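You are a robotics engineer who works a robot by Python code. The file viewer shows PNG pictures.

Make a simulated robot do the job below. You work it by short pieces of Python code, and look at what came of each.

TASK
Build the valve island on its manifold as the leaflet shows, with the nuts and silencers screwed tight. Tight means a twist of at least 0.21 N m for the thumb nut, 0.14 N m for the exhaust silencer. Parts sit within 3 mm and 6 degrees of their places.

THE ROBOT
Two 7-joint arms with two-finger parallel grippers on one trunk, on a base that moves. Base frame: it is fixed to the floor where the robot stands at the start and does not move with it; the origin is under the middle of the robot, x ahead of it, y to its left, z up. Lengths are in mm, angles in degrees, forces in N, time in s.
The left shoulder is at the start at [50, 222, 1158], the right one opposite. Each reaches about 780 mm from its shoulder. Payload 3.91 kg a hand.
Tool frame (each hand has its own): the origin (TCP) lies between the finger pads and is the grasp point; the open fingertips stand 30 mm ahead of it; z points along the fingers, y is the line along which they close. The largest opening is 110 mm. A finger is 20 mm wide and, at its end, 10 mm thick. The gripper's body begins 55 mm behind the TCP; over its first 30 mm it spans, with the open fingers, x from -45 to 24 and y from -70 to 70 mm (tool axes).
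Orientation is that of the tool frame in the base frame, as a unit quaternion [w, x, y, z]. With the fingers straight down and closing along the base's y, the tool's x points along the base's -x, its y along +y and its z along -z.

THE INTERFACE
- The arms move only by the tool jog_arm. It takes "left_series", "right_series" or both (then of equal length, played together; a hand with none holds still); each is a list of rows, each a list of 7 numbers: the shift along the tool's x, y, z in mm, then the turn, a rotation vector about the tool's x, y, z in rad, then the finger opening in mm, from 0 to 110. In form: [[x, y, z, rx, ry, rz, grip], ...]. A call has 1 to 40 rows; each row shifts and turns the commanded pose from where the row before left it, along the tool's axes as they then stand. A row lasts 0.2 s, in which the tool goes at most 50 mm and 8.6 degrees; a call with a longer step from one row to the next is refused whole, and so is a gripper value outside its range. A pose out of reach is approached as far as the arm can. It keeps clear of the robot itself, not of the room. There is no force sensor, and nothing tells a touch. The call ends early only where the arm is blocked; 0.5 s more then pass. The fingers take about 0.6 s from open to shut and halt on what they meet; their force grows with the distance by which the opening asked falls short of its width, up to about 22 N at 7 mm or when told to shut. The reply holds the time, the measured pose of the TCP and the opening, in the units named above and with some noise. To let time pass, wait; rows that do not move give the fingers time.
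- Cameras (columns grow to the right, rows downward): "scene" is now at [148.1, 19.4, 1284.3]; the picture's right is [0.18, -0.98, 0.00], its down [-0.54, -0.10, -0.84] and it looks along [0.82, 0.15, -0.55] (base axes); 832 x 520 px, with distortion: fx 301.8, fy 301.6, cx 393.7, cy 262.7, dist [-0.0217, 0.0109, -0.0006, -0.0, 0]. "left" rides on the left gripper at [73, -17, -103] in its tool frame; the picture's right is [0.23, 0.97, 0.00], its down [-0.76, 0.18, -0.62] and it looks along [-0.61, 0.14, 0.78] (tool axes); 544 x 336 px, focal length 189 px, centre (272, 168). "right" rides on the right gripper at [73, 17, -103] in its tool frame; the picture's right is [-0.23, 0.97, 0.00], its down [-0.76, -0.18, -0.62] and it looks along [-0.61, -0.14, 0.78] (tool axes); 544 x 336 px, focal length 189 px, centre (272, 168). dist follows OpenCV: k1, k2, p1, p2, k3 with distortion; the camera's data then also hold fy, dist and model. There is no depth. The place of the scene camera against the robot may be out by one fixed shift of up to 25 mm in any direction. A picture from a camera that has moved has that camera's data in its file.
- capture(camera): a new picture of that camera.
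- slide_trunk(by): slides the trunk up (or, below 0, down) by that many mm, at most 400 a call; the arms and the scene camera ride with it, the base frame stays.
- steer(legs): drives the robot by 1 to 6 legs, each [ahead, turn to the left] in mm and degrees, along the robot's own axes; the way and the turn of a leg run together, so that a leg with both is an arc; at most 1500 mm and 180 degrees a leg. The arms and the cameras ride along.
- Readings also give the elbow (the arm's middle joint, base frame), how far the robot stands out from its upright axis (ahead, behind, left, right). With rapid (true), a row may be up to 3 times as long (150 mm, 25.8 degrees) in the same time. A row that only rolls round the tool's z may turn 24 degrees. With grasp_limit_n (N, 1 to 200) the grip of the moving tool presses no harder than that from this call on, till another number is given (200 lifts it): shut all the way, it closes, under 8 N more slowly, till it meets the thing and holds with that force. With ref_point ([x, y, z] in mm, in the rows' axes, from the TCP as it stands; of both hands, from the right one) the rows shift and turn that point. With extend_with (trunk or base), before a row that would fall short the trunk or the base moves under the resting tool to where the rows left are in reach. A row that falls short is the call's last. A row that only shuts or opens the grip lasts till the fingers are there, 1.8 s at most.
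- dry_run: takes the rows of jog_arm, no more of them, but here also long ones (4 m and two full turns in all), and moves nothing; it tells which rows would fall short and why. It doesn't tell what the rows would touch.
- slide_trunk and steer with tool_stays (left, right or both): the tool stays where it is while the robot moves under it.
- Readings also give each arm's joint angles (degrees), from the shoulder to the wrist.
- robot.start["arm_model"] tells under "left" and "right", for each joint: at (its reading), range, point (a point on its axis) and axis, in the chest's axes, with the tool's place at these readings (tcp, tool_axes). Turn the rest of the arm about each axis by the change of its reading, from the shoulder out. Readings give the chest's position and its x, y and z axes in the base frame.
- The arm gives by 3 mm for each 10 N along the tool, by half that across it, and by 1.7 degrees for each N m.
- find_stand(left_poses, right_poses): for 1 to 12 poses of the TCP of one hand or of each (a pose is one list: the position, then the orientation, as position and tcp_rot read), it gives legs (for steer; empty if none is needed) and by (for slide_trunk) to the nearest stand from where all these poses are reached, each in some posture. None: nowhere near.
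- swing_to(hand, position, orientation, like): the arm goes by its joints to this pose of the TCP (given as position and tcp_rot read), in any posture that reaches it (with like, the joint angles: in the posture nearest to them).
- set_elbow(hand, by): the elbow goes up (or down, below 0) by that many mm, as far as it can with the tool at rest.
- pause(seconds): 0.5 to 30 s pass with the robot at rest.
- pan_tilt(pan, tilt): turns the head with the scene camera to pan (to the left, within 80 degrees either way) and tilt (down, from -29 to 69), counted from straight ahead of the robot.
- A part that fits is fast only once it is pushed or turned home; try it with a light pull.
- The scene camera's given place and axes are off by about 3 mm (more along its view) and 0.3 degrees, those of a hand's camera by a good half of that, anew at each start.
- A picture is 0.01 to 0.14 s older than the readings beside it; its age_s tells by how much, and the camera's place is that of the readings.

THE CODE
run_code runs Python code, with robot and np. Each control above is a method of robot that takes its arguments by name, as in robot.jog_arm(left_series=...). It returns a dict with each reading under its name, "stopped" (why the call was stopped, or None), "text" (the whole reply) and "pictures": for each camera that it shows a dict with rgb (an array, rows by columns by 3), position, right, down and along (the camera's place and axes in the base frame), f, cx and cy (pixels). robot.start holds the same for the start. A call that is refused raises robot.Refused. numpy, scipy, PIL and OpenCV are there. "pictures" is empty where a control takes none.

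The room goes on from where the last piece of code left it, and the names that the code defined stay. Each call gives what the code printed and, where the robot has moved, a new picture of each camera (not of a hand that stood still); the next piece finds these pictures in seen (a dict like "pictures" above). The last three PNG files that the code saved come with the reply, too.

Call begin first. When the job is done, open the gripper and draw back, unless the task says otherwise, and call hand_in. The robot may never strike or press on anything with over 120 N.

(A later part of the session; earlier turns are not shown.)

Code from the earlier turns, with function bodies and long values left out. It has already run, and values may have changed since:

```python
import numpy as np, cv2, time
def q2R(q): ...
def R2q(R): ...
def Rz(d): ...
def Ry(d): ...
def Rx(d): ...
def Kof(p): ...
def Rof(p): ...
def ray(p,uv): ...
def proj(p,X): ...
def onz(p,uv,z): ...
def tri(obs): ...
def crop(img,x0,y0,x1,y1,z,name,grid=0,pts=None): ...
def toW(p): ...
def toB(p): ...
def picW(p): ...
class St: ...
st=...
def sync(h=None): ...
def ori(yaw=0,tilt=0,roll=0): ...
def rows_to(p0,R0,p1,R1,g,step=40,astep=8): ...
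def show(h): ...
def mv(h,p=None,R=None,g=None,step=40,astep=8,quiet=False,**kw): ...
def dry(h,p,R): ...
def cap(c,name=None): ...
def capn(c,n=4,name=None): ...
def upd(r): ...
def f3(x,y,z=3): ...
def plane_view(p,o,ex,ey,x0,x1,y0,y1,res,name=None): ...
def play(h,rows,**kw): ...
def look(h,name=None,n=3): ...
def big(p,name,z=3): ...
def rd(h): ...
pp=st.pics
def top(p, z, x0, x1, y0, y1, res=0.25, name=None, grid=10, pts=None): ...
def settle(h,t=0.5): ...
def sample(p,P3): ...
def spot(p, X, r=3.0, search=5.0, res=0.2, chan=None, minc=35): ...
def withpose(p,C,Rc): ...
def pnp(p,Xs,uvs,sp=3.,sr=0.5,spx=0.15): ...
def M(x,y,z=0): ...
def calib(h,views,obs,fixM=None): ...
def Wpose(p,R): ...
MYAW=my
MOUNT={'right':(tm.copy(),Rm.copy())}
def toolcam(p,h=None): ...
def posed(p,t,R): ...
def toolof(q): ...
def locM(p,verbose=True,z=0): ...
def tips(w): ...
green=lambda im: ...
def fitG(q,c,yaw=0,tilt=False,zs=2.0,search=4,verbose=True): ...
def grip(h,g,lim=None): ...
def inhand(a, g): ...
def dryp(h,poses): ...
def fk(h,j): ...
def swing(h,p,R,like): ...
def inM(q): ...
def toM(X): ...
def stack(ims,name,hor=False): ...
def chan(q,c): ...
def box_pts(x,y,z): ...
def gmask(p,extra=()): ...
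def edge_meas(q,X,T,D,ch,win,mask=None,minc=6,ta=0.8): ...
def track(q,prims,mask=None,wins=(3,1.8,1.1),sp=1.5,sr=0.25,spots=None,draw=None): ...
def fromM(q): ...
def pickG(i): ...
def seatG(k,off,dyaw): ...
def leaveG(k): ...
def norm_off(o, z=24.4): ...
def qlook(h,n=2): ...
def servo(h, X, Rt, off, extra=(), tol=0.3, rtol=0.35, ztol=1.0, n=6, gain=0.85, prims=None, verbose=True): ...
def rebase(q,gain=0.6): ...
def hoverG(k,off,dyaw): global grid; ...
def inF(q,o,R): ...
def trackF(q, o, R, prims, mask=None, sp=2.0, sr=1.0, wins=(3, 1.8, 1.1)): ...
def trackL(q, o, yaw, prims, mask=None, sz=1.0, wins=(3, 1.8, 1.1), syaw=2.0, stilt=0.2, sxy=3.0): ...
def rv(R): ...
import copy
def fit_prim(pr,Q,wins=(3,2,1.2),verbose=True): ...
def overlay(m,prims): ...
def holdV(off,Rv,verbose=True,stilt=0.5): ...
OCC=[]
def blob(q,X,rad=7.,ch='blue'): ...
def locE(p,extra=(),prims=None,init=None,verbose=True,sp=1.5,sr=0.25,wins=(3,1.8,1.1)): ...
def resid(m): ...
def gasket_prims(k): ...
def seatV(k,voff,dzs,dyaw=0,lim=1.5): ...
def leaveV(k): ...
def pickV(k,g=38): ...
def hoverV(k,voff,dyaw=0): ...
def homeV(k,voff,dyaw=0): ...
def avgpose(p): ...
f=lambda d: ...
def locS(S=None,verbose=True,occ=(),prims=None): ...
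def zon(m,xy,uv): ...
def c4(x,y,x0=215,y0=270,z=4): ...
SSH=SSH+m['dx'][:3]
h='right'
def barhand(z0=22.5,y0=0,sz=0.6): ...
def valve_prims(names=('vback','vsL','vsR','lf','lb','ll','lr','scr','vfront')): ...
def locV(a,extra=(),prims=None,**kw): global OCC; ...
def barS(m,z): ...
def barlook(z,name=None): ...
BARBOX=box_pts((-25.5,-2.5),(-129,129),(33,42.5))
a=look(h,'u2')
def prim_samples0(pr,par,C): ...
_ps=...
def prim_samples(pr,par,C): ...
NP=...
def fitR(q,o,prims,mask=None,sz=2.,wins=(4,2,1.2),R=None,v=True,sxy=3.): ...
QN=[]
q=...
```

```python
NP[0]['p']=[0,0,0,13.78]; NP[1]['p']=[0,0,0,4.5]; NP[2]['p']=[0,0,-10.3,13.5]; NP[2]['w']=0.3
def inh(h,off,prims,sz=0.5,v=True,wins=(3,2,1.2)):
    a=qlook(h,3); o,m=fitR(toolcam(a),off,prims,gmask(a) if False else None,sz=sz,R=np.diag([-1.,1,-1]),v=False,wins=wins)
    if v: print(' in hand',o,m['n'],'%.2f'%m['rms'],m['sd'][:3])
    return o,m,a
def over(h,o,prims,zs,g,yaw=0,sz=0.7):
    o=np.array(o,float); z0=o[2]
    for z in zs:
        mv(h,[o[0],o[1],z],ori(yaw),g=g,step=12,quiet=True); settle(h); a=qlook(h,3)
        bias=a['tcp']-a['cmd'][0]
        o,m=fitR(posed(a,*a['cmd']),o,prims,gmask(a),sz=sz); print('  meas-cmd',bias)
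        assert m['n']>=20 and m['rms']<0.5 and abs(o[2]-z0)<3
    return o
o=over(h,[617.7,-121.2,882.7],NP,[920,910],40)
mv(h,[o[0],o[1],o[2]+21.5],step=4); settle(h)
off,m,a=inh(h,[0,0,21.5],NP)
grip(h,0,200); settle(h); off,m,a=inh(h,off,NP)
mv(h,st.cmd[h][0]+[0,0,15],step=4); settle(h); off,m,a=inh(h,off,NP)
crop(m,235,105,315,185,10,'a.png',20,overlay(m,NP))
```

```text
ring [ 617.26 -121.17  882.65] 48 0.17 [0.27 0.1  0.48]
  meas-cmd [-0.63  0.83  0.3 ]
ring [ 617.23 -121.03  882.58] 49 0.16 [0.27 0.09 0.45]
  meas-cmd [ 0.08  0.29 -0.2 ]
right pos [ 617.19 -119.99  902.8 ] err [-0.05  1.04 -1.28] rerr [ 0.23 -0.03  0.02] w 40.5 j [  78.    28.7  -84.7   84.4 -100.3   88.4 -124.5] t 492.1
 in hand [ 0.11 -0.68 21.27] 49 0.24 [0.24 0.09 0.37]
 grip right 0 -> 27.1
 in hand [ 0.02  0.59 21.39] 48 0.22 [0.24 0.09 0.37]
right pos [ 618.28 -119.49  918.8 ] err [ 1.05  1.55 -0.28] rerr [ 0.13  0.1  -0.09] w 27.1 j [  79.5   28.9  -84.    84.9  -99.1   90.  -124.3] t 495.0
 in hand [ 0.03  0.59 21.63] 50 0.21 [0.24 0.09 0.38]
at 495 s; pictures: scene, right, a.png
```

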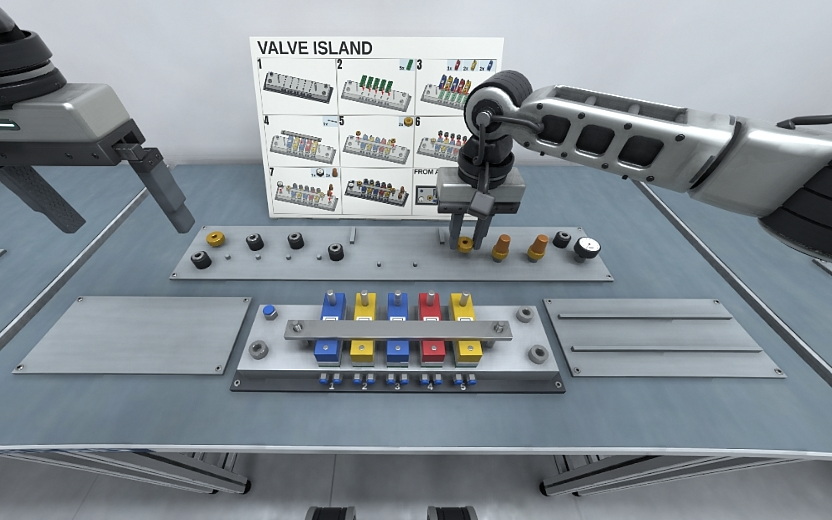

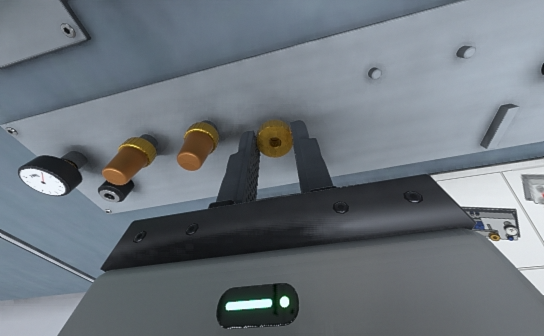

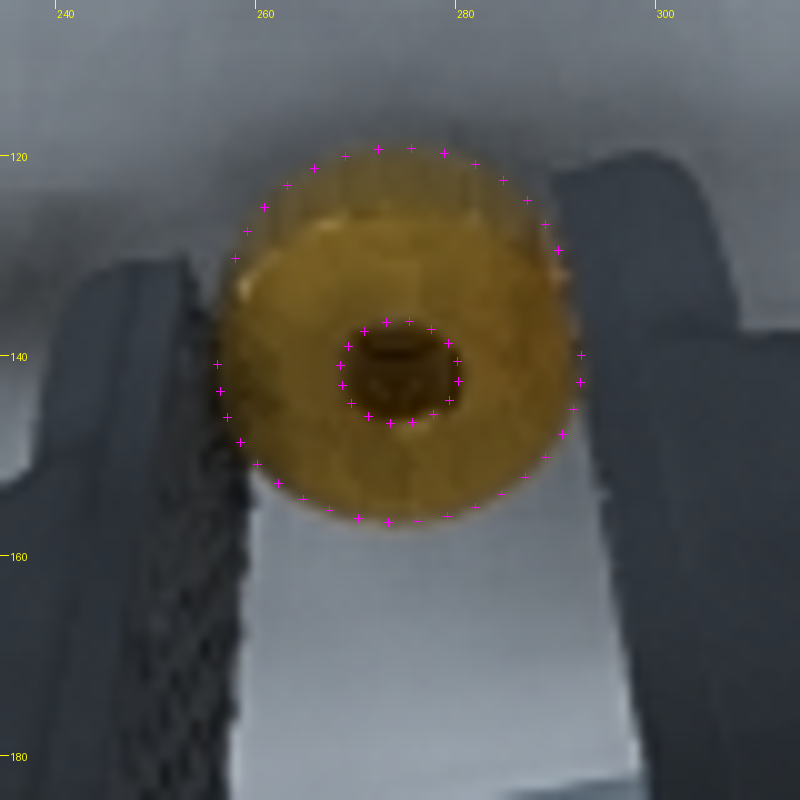

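```python
noff=np.array([0.03,0.55,21.55])
mv(h,[600,-120,1020],step=25,quiet=True); mv(h,[520,-20,1060],step=25); settle(h)
print(dryp('left',[([520,190,1010],ori(-45,20)),([520,150,1010],ori(-80,35))]))
a=capn('left',3); crop(a,0,0,544,230,2.8,'a.png',20)
S=capn('scene',4); crop(S,330,180,620,290,5,'b.png',20)
```

```text
right pos [ 521.33  -19.68 1061.5 ] err [1.33 0.32 1.5 ] rerr [-0.34  0.05  0.02] w 27.1 j [ 96.9  18.1 -80.3  98.4 -81.7 101.  -98.3] t 498.5
(4, 'left hand would fall short: row 3, 4 (row 3: joint 7 at its end (1 is at the shoulder); short by 7.0 mm and 9.0 degrees; another posture of the arm reaches the last pose; with extend_with the robot looks for a place from which the rows are in reach)')
at 499 s; pictures: scene, right, a.png, b.png
```

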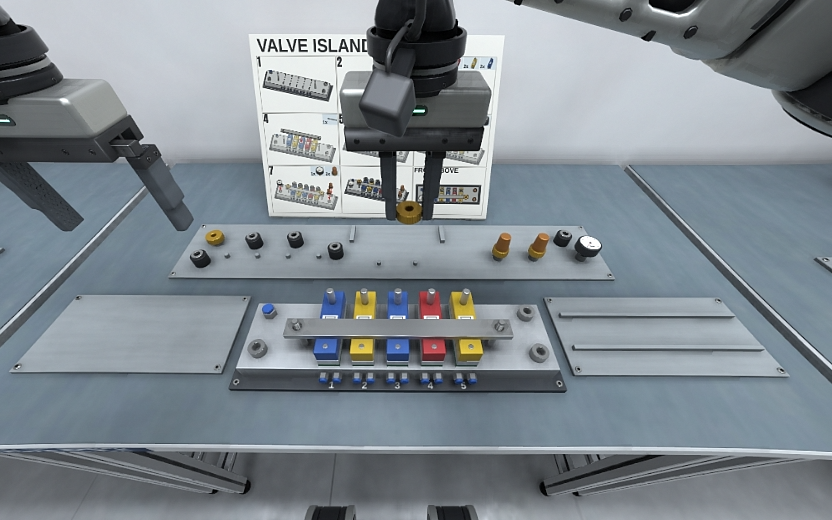

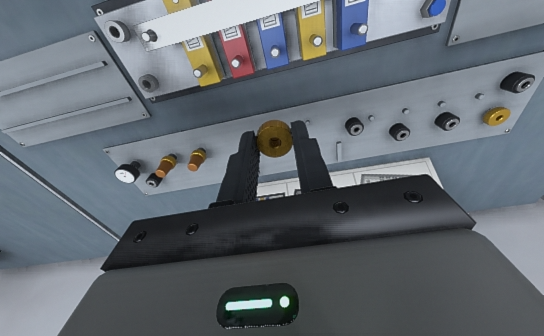

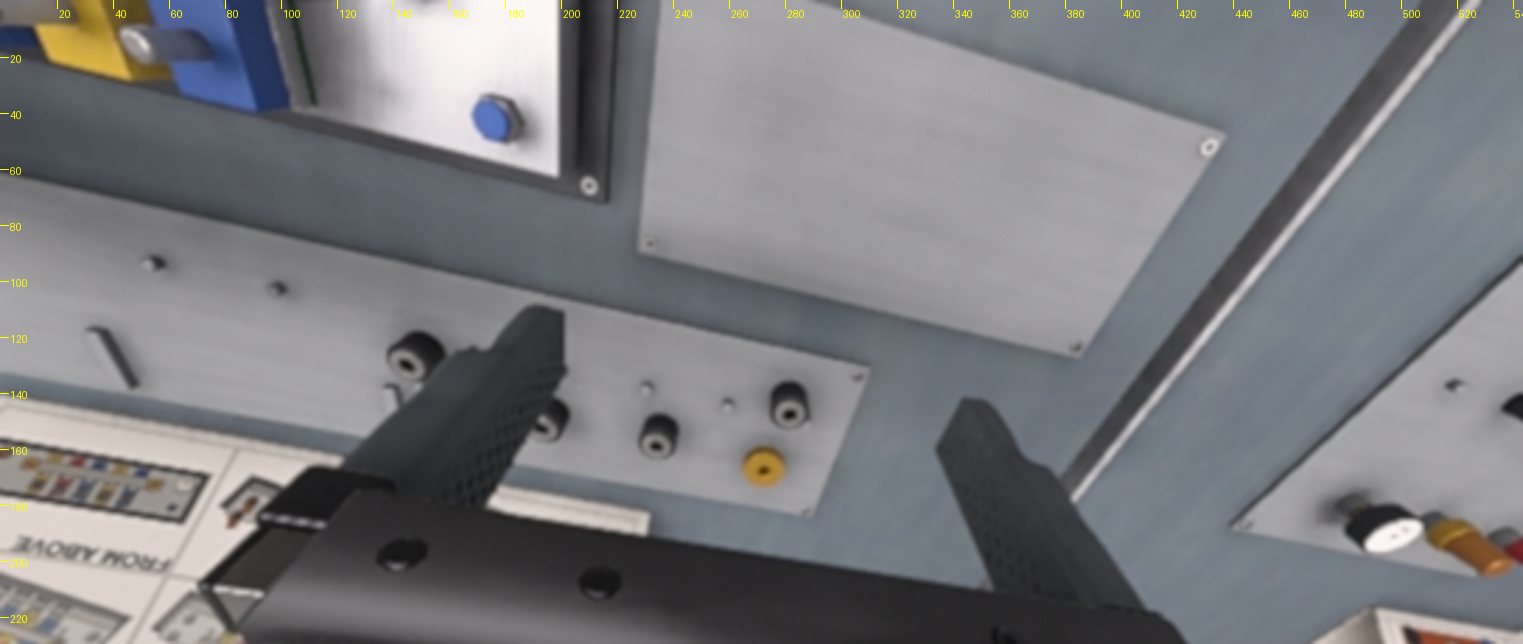

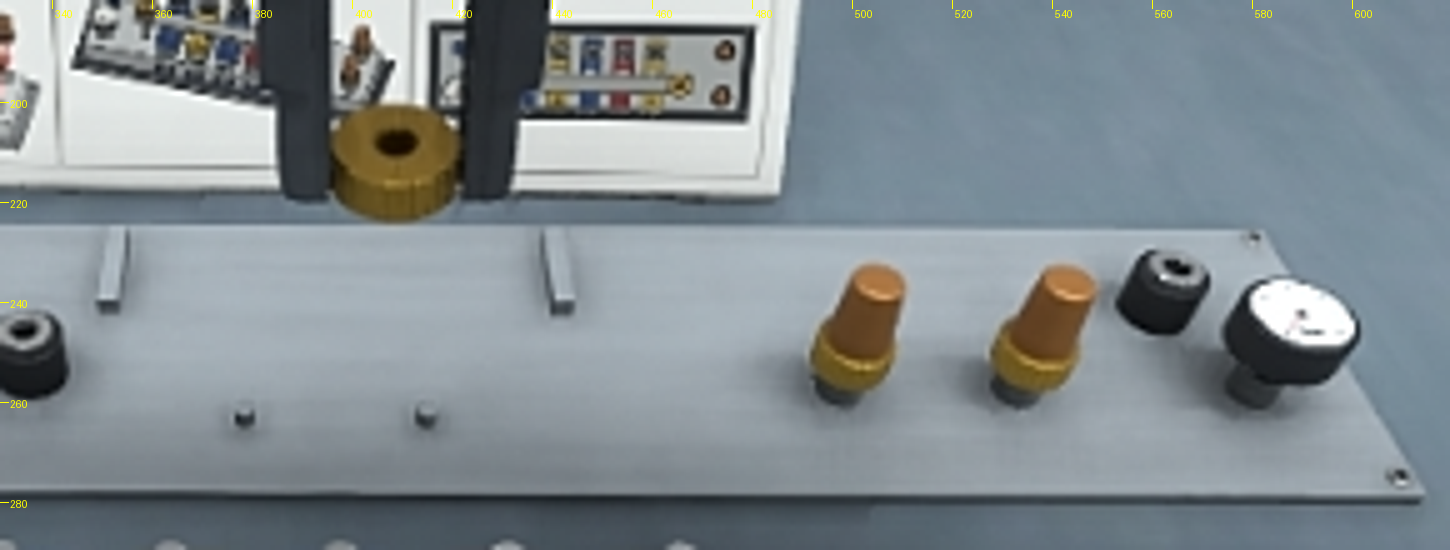

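```python
h='right'; settle(h); show('right'); show('left')
n,txt=dryp(h,[([540,-20,1165],ori())]); print(txt)
if 'every row' in txt:
    mv(h,[540,-20,1165],ori(),step=25); settle(h)
S=capn('scene',4); u=proj(withpose(S,S['position']+Rz(MYAW)@SSH,Rof(S)),st.cmd[h][0]+[0,0,-27]); print(u)
crop(S,u[0]-45,u[1]-30,u[0]+45,u[1]+30,12,'a.png',10)
```

```text
right pos [ 521.62  -20.08 1061.1 ] err [ 1.62 -0.08  1.1 ] rerr [-0.34  0.05  0.02] w 27.1 j [ 96.8  18.3 -80.3  98.5 -81.8 101.  -98.4] t 499.5
left pos [ 504.99  280.2  1058.  ] err [ 0.   0.  -0.1] rerr [-0.02 -0.11  0.  ] w 109.9 j [  96.4   64.6  -79.1  114.5  -80.1  104.  -128.6] t 499.5
every row is in reach
right pos [ 540.27  -17.21 1165.9 ] err [0.27 2.79 0.9 ] rerr [-0.34  0.05  0.02] w 27.1 j [ 115.5   14.9  -86.2   83.4  -66.3  102.8 -107.9] t 500.8
[414.31 105.85]
at 501 s; pictures: scene, right, a.png
```

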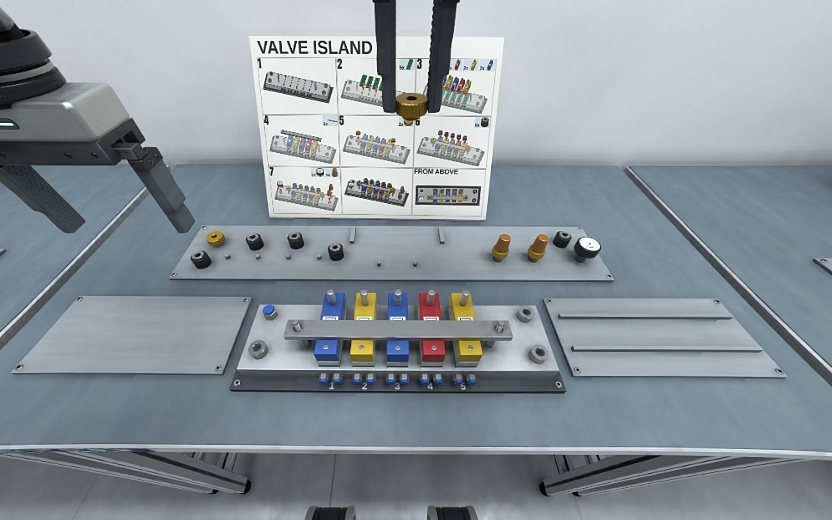

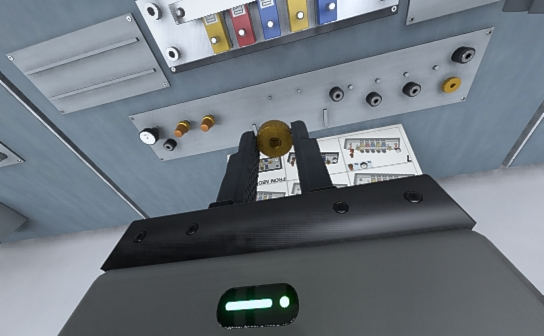

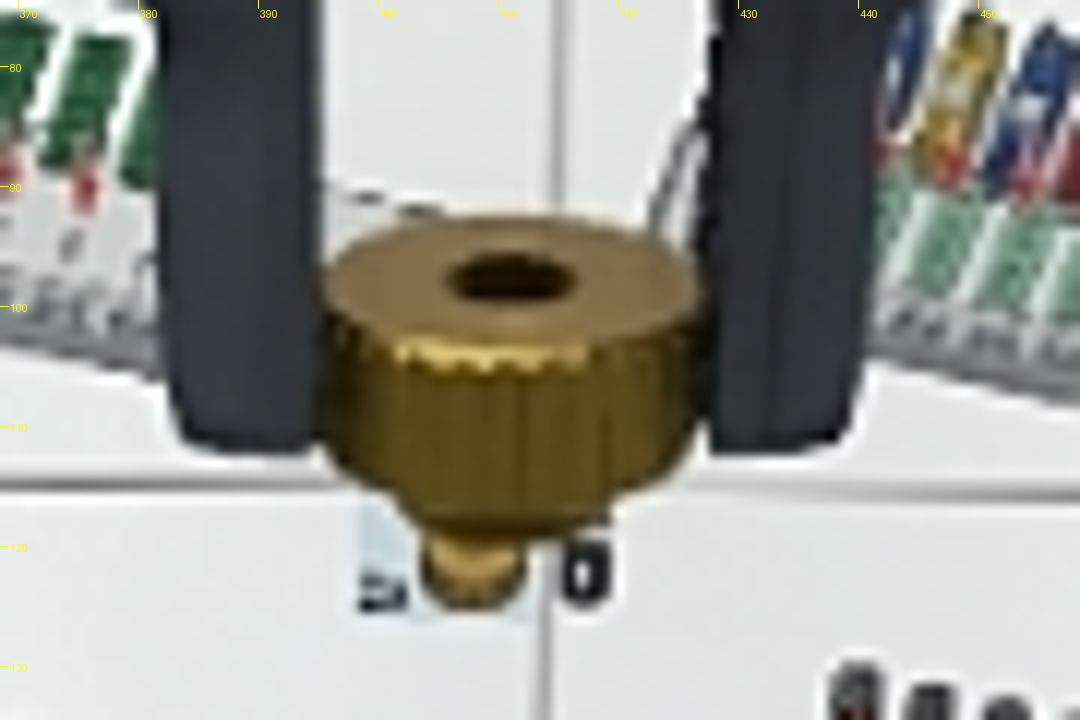

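```python
NBOX=[box_pts((-15,15),(-15,15),(20,38))]
def hover(h,X,off,dzs,extra,yaw=0,z0=1010,loc=None):
    Rt=ori(MYAW+yaw); loc=loc or locE
    P_=M(X[0],X[1],0)-Rt@off
    if z0: mv(h,[P_[0],P_[1],z0],Rt,step=30,quiet=True)
    for i,dz in enumerate(dzs):
        mv(h,M(X[0],X[1],dz)-Rt@off,Rt,step=10 if i==0 else 3,quiet=True); settle(h)
        a=qlook(h); q=loc(a,extra,verbose=False); t,R=q['T']
        assert q['n']>60 and np.linalg.norm(t-st.cmd[h][0])<5,(q['n'],t-st.cmd[h][0])
        print(dz,'part',toM(t+R@off)-[X[0],X[1],0],'rot',rv(R@Rt.T),'n',q['n'],'mad %.2f'%q['rms'],'sd',q['M']['sd'][:3])
        rebase(q,0.8 if i==0 else 0.5)
    return q
mv(h,[480,-100,1060],step=30,quiet=True)
q=hover(h,(-14,-114),noff,[84,79,75,71.5],NBOX); resid(q['M'])
off,m,a=inh(h,noff,NP)
crop(q['M'],100,0,480,220,4,'a.png',20,q['M']['res'][2])
```

```text
84 part [ 0.48  0.6  84.32] rot [-0.15 -0.07  0.07] n 167 mad 0.07 sd [0.29 0.2  0.16]
79 part [ 0.45  0.58 78.99] rot [-0.11 -0.17  0.07] n 168 mad 0.08 sd [0.28 0.19 0.15]
75 part [ 0.28  0.03 75.  ] rot [-0.22 -0.16  0.04] n 167 mad 0.08 sd [0.27 0.2  0.15]
71.5 part [ 0.26  0.06 71.05] rot [ 0.26 -0.18  0.04] n 168 mad 0.08 sd [0.26 0.18 0.15]
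{'front': (58, -0.0), 'back': (3, -0.12), 'endR': (16, 0.03), 'baseF': (50, 0.03), 'exF': (14, -0.22), 'bossF': (5, -0.19), 'scr-1-1': (10, -0.03), 'spot': (12, -0.02)}
 in hand [ 0.11  0.52 21.64] 49 0.22 [0.24 0.09 0.38]
at 509 s; pictures: scene, right, a.png
```

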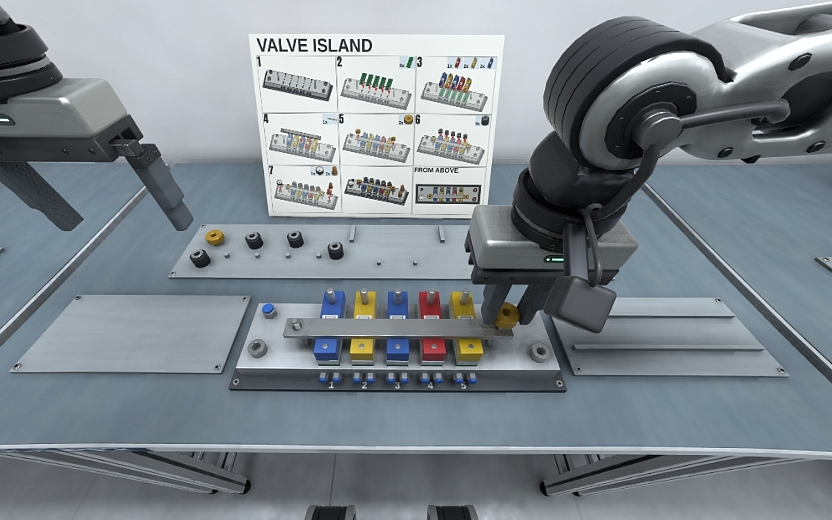

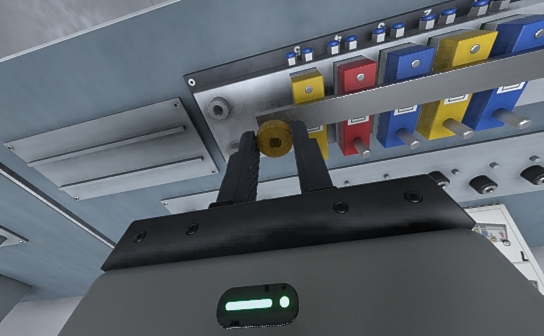

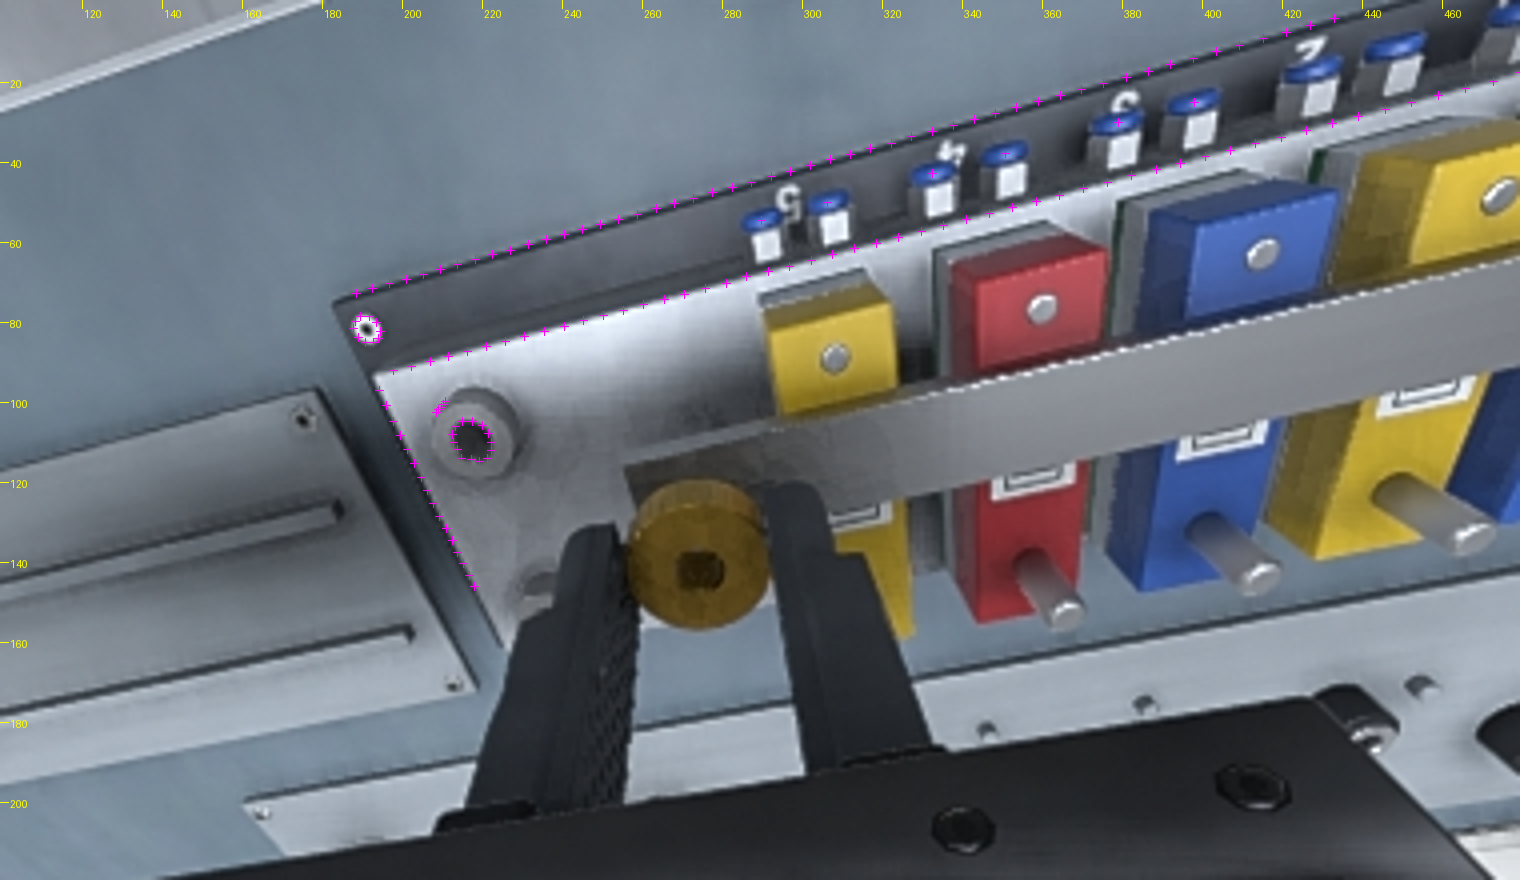

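```python
def descend(h,X,off,dzs,extra,prims,yaw=0,lim=1.3,loc=None):
    Rt=ori(MYAW+yaw); loc=loc or locE
    for dz in dzs:
        mv(h,M(X[0],X[1],dz)-Rt@off,Rt,step=1.0,quiet=True); settle(h)
        o,m,a=inh(h,off,prims,v=False); q=loc(a,extra,verbose=False); t,R=q['T']; e=t-st.cmd[h][0]
        print(dz,'true-cmd',e,'meas-cmd',a['tcp']-st.cmd[h][0],'in hand',o,'part',toM(t+R@o)-[X[0],X[1],0])
        if e[2]>lim: print('stalled'); break
    return q
q=descend(h,(-14,-114),noff,[69,67.5,66,64.5,63,61.5,60,58.5,57],NBOX,NP)
S=capn('scene',4); crop(S,470,285,550,355,12,'a.png',10)
```

```text
69 true-cmd [ 0.2  -0.04  0.18] meas-cmd [ 1.53  0.49 -0.49] in hand [ 0.15  0.59 21.67] part [-0.06  0.11 69.07]
67.5 true-cmd [ 0.21 -0.06  0.55] meas-cmd [ 1.15 -0.76  0.61] in hand [ 0.16  0.55 21.6 ] part [-0.08  0.06 68.  ]
66 true-cmd [ 0.18 -0.17  0.81] meas-cmd [0.39 0.52 1.01] in hand [ 0.21  0.55 21.58] part [-0.15 -0.05 66.78]
64.5 true-cmd [ 0.19 -0.06  0.47] meas-cmd [1.05 0.63 0.21] in hand [ 0.11  0.55 21.68] part [-0.04  0.05 64.84]
63 true-cmd [0.23 0.1  0.67] meas-cmd [ 1.52 -0.24  1.31] in hand [ 0.23  0.54 21.66] part [-0.14  0.19 63.56]
61.5 true-cmd [-0.09  0.51  1.54] meas-cmd [0.22 0.99 1.51] in hand [ 0.47  0.56 21.7 ] part [-0.7   0.59 62.9 ]
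stalled
at 516 s; pictures: scene, right, a.png
```

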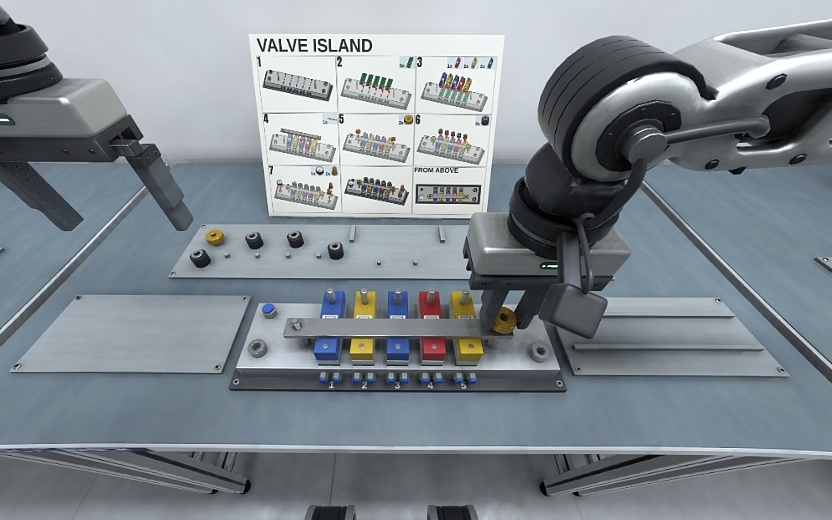

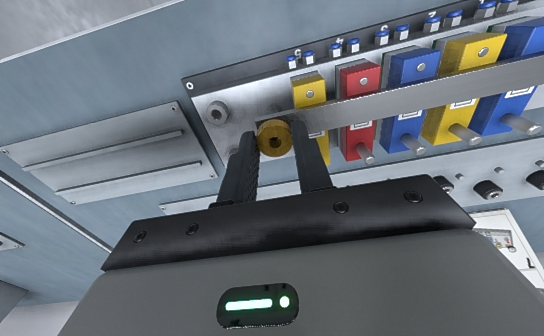

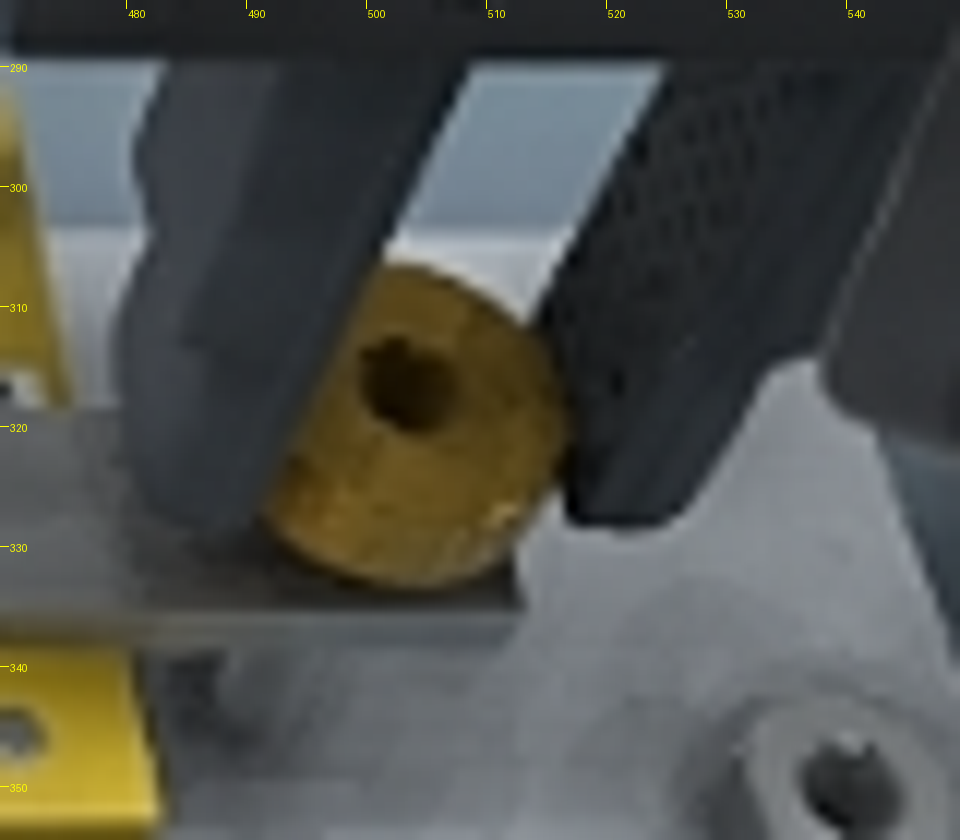

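```python
def shift_mount(h,d):
    d=np.array(d,float); t,Rm=MOUNT[h]; MOUNT[h]=(t-d,Rm); c,Rc=st.cmd[h]; st.cmd[h]=(c+Rc@d,Rc)
shift_mount('right',[0,0.4,0]); noff=noff-[0,0.4,0]
def yawof(R): return np.degrees(np.arctan2(-R[1,0],-R[0,0]))
def spin(h,deg,dz=0.,astep=8.,**kw):
    # deg>0: clockwise seen from above; dz>0: down
    n=int(np.ceil(abs(deg)/astep)); c,Rc=st.cmd[h]
    rows=[[0,0,dz/n,0,0,float(np.radians(deg/n)),float(st.grip[h])] for i in range(n)]
    r,ok=play(h,rows,**kw)
    st.cmd[h]=(c+Rc@[0,0,dz],Rc@Rz(deg))
    if not ok: show(h); raise RuntimeError('spin stopped')
def state(h,X,off,prims,extra,loc=None,tag=''):
    settle(h); o,m,a=inh(h,off,prims,v=False); q=(loc or locE)(a,extra,verbose=False,init=(a['tcp'],a['R'])); t,R=q['T']; c,Rc=st.cmd[h]
    print(tag,'yaw %.0f j7 %.0f w %.1f'%(yawof(R),st.j[h][6],st.w[h]),'true-cmd',t-c,rv(R@Rc.T),'meas-cmd',a['tcp']-c,'in hand',o,'part',toM(t+R@o)-[X[0],X[1],0],'n',q['n'],'sdz %.2f'%q['M']['sd'][2])
    return q,o,a
XR=(-14,-114); ims=[]
for i in range(2):
    spin(h,90,0.3); q,o,a=state(h,XR,noff,NP,NBOX); ims.append(crop(a,235,105,315,185,8,None))
stack(ims,'a.png',True);
```

```text
yaw -91 j7 -2 w 26.9 true-cmd [0.1  0.89 2.11] [ 0.12  0.09 -0.24] meas-cmd [0.05 0.75 1.41] in hand [ 0.18 -0.31 21.57] part [-0.23  0.96 63.29] n 24 sdz 0.38
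 yaw 179 j7 88 w 26.9 true-cmd [0.48 0.08 2.37] [ 0.23 -0.1  -0.04] meas-cmd [ 0.59 -0.57  2.11] in hand [ 0.19 -0.03 21.67] part [ 0.73  0.05 63.16] n 185 sdz 0.27
at 522 s; pictures: scene, right, a.png
```

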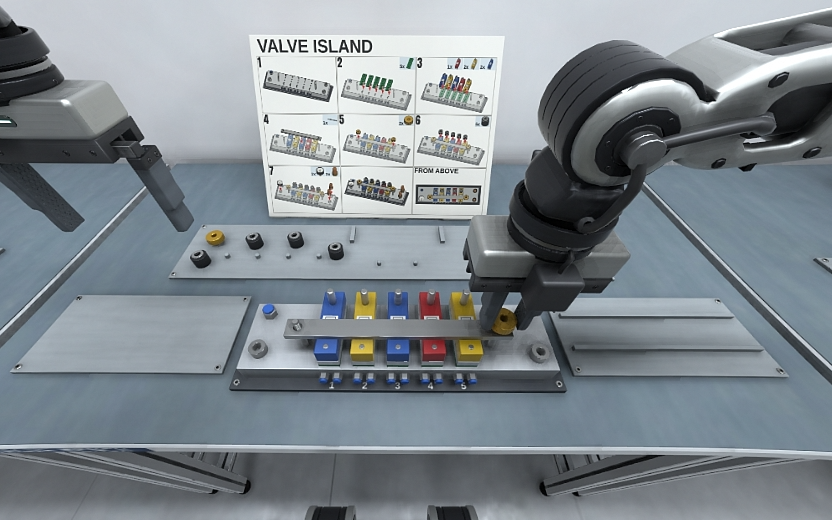

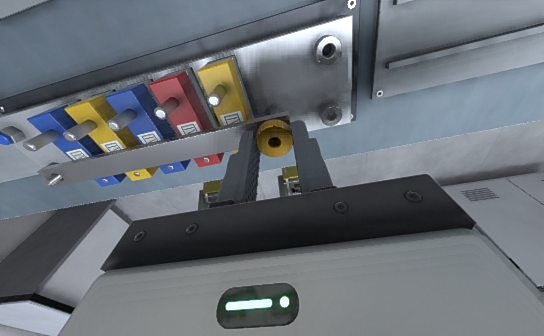

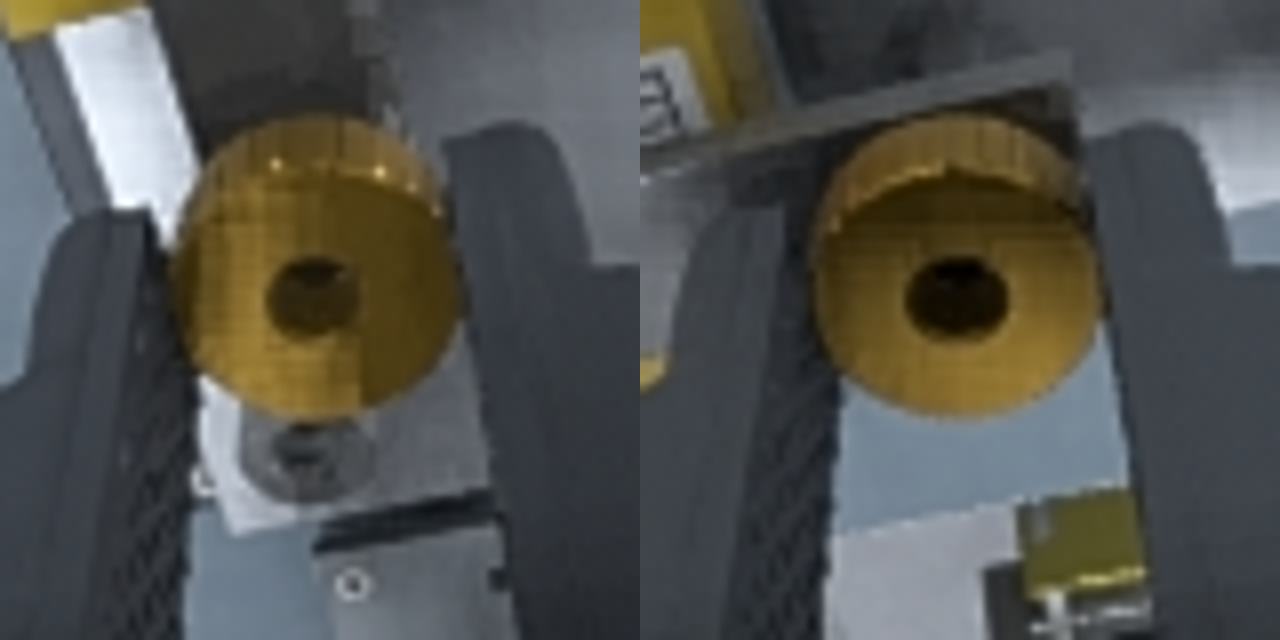

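```python
spin(h,78,0.0); q,o,a=state(h,XR,noff,NP,NBOX)
spin(h,0.5,-1.8); settle(h); show(h)
grip(h,40); settle(h)
spin(h,-258.5,0,astep=20); 
q,o,a=state(h,XR,noff,NP,NBOX,tag='open'); crop(a,235,105,315,185,8,'a.png')
S=capn('scene',4); crop(S,470,285,550,355,12,'b.png',10)
```

```text
yaw 101 j7 165 w 26.9 true-cmd [-0.06 -0.28  1.58] [ 0.32  0.15 -0.01] meas-cmd [ 0.56 -0.66  1.81] in hand [ 0.4   0.09 21.31] part [-0.1  -0.72 62.73] n 86 sdz 0.29
right pos [ 434.95 -122.31  980.3 ] err [ 0.59 -0.57  0.11] rerr [ 0.    0.   -0.36] w 26.9 j [ 108.1   41.5 -106.5  130.9  -82.4   77.9  166.1] t 526.0
 grip right 40 -> 40.3
open yaw -1 j7 -92 w 40.3 true-cmd [ 0.09 -0.14  1.13] [-0.05  0.28 -0.04] meas-cmd [ 1.03 -0.18  0.91] in hand [ 1.22  1.02 21.97] part [-1.21  0.71 63.41] n 160 sdz 0.14
at 531 s; pictures: scene, right, a.png, b.png
```

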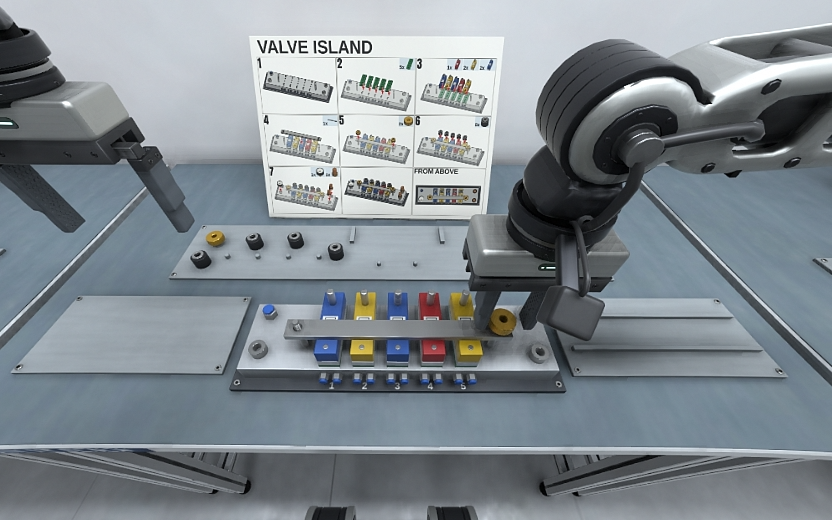

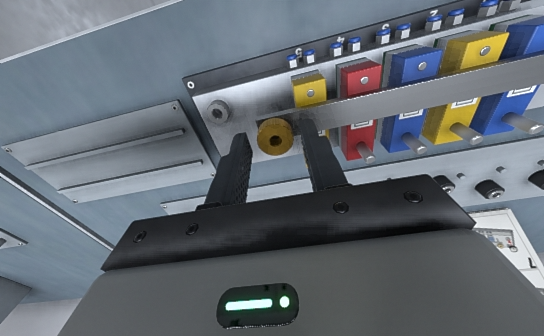

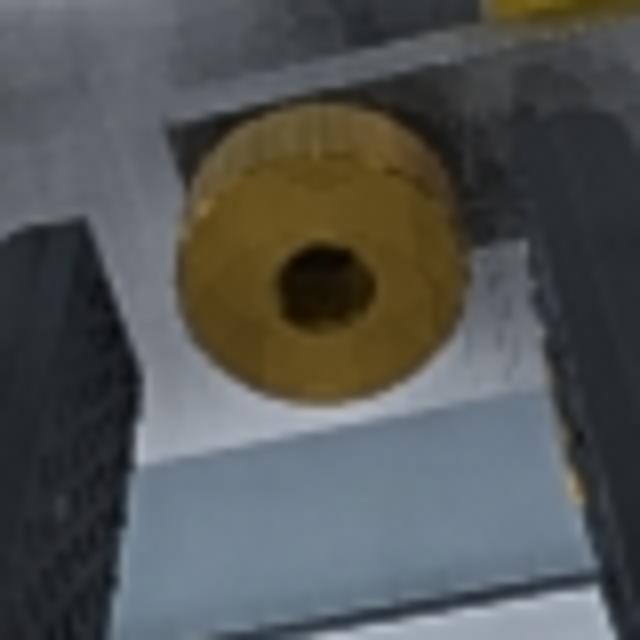

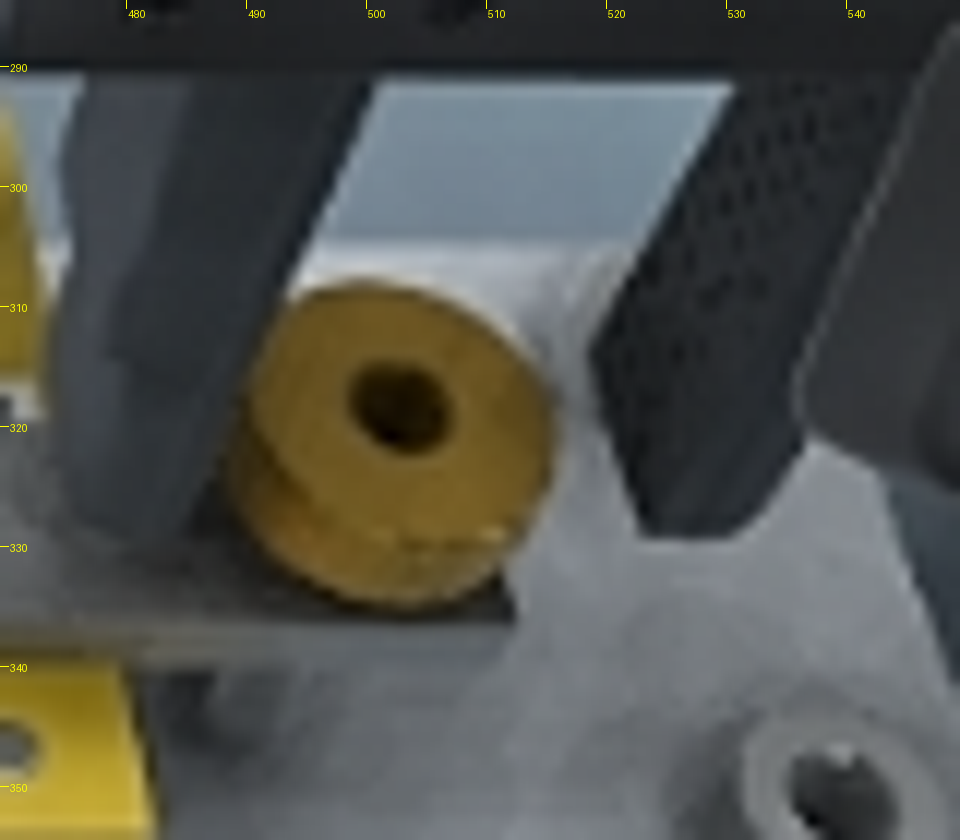

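```python
NP[0]['p']=[0,0,0,13.92]; NP[1]['p']=[0,0,0,4.55]; NP[2]['p']=[0,0,-10.3,13.65]
def armocc(h,extra=()):
    # boxes of the hand in the manifold's frame
    t,R=st.meas[h]; B=[box_pts((-48,28),(-80,80),(-135,-53)),box_pts((-14,14),(-st.w[h]/2-18,st.w[h]/2+18),(-55,31)),box_pts((45,112),(-45,45),(-145,-75)),box_pts((-60,60),(-60,60),(-250,-120))]
    return [np.array([toM(t+R@p) for p in b]) for b in B]
def axis_z(C,P_,X):
    d=P_-C; s=((np.array(X)-C[:2])@d[:2])/(d[:2]@d[:2]); Q=C+s*d; return Q[2],np.linalg.norm(Q[:2]-X)
def ring2(h,X,z,prims,extra=(),sprims=None,v=True):
    settle(h); a=qlook(h,3); q=locE(a,list(extra),verbose=False,init=(a['tcp'],a['R'])); m=q['M']
    o1,m1=fitR(m,[X[0],X[1],z],prims,None,sz=1.5,v=False,sxy=1.5)
    S=capn('scene',4); ms=locS(S,False,occ=armocc(h)); o2,m2=fitR(ms,[X[0],X[1],o1[2]],sprims or prims,None,sz=0.3,v=False,wins=(2.5,1.5,1.1))
    P3,e=tri([(m,proj(m,o1)),(ms,proj(ms,o2))]); za=axis_z(m['position'],o1,X); zs=axis_z(ms['position'],o2,X)
    if v: print('hand',o1-[*X,0],'on axis z %.2f (off %.2f)'%za,'| scene on axis z %.2f (off %.2f)'%zs,'| both',P3-[*X,0],e,'| true-cmd',q['T'][0]-st.cmd[h][0])
    return za[0],q,a,S
NH=[NP[1]]
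z,q,a,S=ring2(h,XR,61.5,NP,NBOX,NH); rebase(q,0.7)
def stroke(h,X,z,y0,deg,pitch,pre=1.0,zin=19.,g=38,lim=200,back=0,astep=8):
    # from an open hand over the axis: turn to yaw y0, grip, turn clockwise, let go, turn back to yaw `back`
    c,Rc=st.cmd[h]; yw=st.yaw
    mv(h,M(X[0],X[1],z+zin),Rc,step=3,quiet=True)
    spin(h,yw-y0,0,astep=20); settle(h)
    grip(h,0,lim); w0=st.w[h]
    if pre: play(h,[[0,0,pre,0,0,0,0.]]); c,Rc=st.cmd[h]; st.cmd[h]=(c+Rc@[0,0,pre],Rc)
    spin(h,deg,pitch*deg/360,astep=astep); settle(h); c,Rc=st.cmd[h]
    print('  end of stroke: meas-cmd',st.meas[h][0]-c,rv(st.meas[h][1]@Rc.T),'w',w0,st.w[h],'j7',st.j[h][6])
    grip(h,g,200)
    spin(h,y0-deg-back,0,astep=20); st.yaw=back
st.yaw=0
stroke(h,XR,z,72,328,1.25)
z,q,a,S=ring2(h,XR,z-1,NP,NBOX,NH); rebase(q,0.6)
```

```text
hand [ 0.66  0.17 60.  ] on axis z 61.04 (off 0.30) | scene on axis z 63.22 (off 0.49) | both [-2.66  0.98 66.48] [0.44 0.3 ] | true-cmd [ 0.13 -0.04  1.13]
 grip right 0 -> 26.1
  end of stroke: meas-cmd [-0.24 -0.14  0.35] [ 0.05 -0.2   0.03] w 26.1 26.0 j7 164.0
 grip right 38 -> 38.0
hand [ 0.57  0.15 58.8 ] on axis z 59.68 (off 0.26) | scene on axis z 60.86 (off 0.22) | both [-0.62  0.48 61.47] [0.44 0.3 ] | true-cmd [ 0.03 -0.11  1.16]
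at 548 s; pictures: scene, right
```

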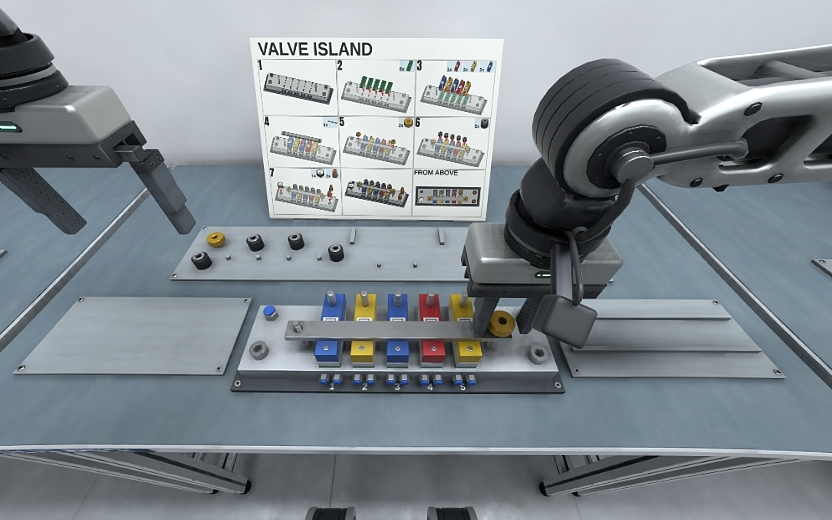

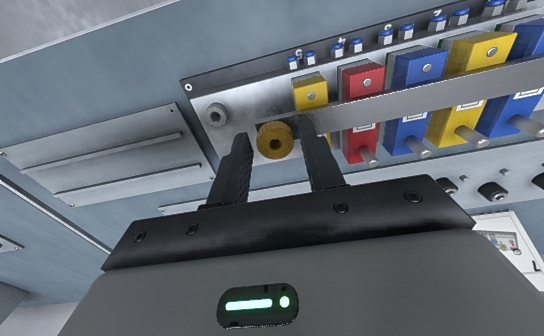

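```python
stroke(h,XR,z,72,328,1.5,pre=0.5)
z,q,a,S=ring2(h,XR,z-1.4,NP,NBOX,NH); rebase(q,0.6)
crop(a,235,105,315,185,8,'a.png'); crop(S,470,285,550,355,10,'b.png',10);
```

```text
grip right 0 -> 26.4
  end of stroke: meas-cmd [ 0.62 -0.4   2.74] [ 0.21 -0.21 -0.06] w 26.4 26.4 j7 163.9
 grip right 38 -> 38.1
hand [ 0.31  0.23 57.9 ] on axis z 58.33 (off 0.29) | scene on axis z 61.05 (off 0.39) | both [-2.68  1.01 64.08] [0.75 0.51] | true-cmd [-0.21 -0.04  2.25]
at 565 s; pictures: scene, a.png, b.png
```

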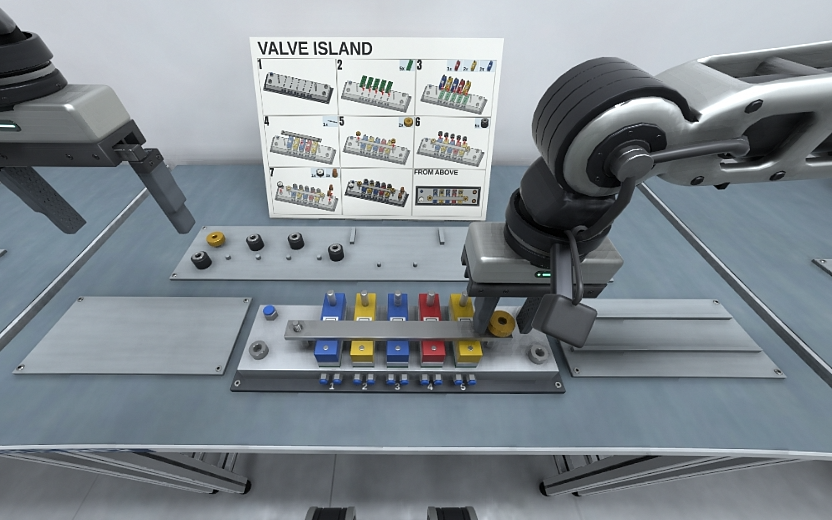

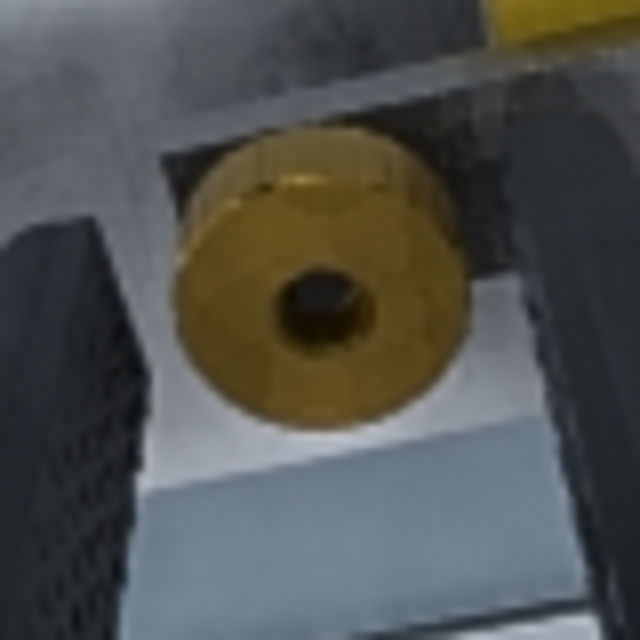

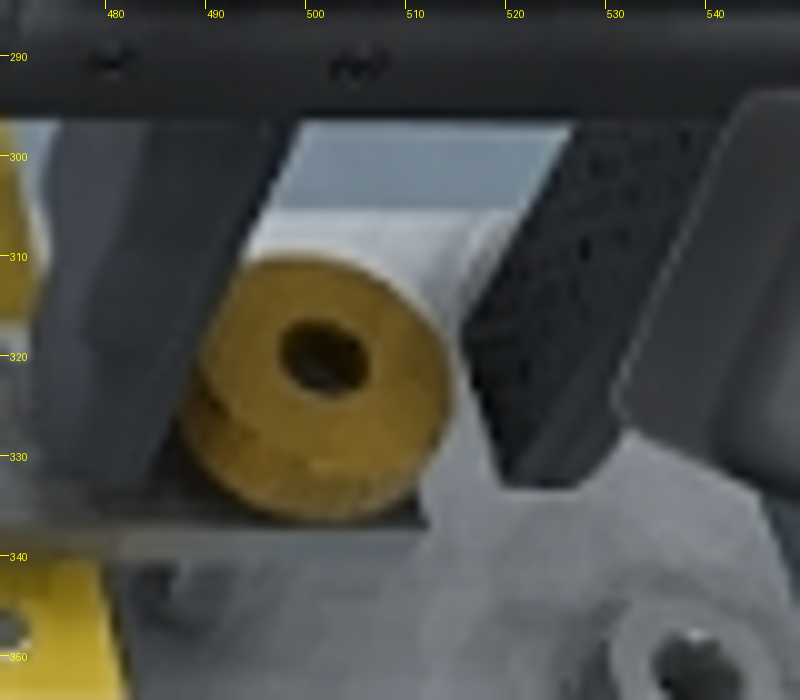

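```python
def ring1(h,X,z,prims,extra=(),v=True,gain=0.7):
    settle(h); a=qlook(h,4); q=locE(a,list(extra),verbose=False,init=(a['tcp'],a['R'])); m=q['M']
    o1,m1=fitR(m,[X[0],X[1],z],prims,None,sz=1.5,v=False,sxy=1.5); za=axis_z(m['position'],o1,X)
    if v: print('free fit',o1-[*X,0],'on axis z %.2f (off %.2f)'%za,'n',m1['n'],'mad %.2f'%m1['rms'],'| true-cmd',q['T'][0]-st.cmd[h][0],rv(q['T'][1]@st.cmd[h][1].T))
    rebase(q,gain); return za[0],q,a
rebase(q,0.0)
stroke(h,XR,z,72,328,1.5,pre=0.5)
z,q,a=ring1(h,XR,z-1.4,NP,NBOX)
crop(a,235,105,315,185,8,'a.png');
```

```text
grip right 0 -> 26.5
  end of stroke: meas-cmd [1.07 0.72 1.69] [ 0.16 -0.31  0.16] w 26.5 26.1 j7 164.1
 grip right 38 -> 38.0
free fit [ 0.43  0.28 56.73] on axis z 57.33 (off 0.36) n 48 mad 0.17 | true-cmd [-0.3   0.24  2.57] [ 0.14  0.03 -0.14]
at 581 s; pictures: scene, a.png
```

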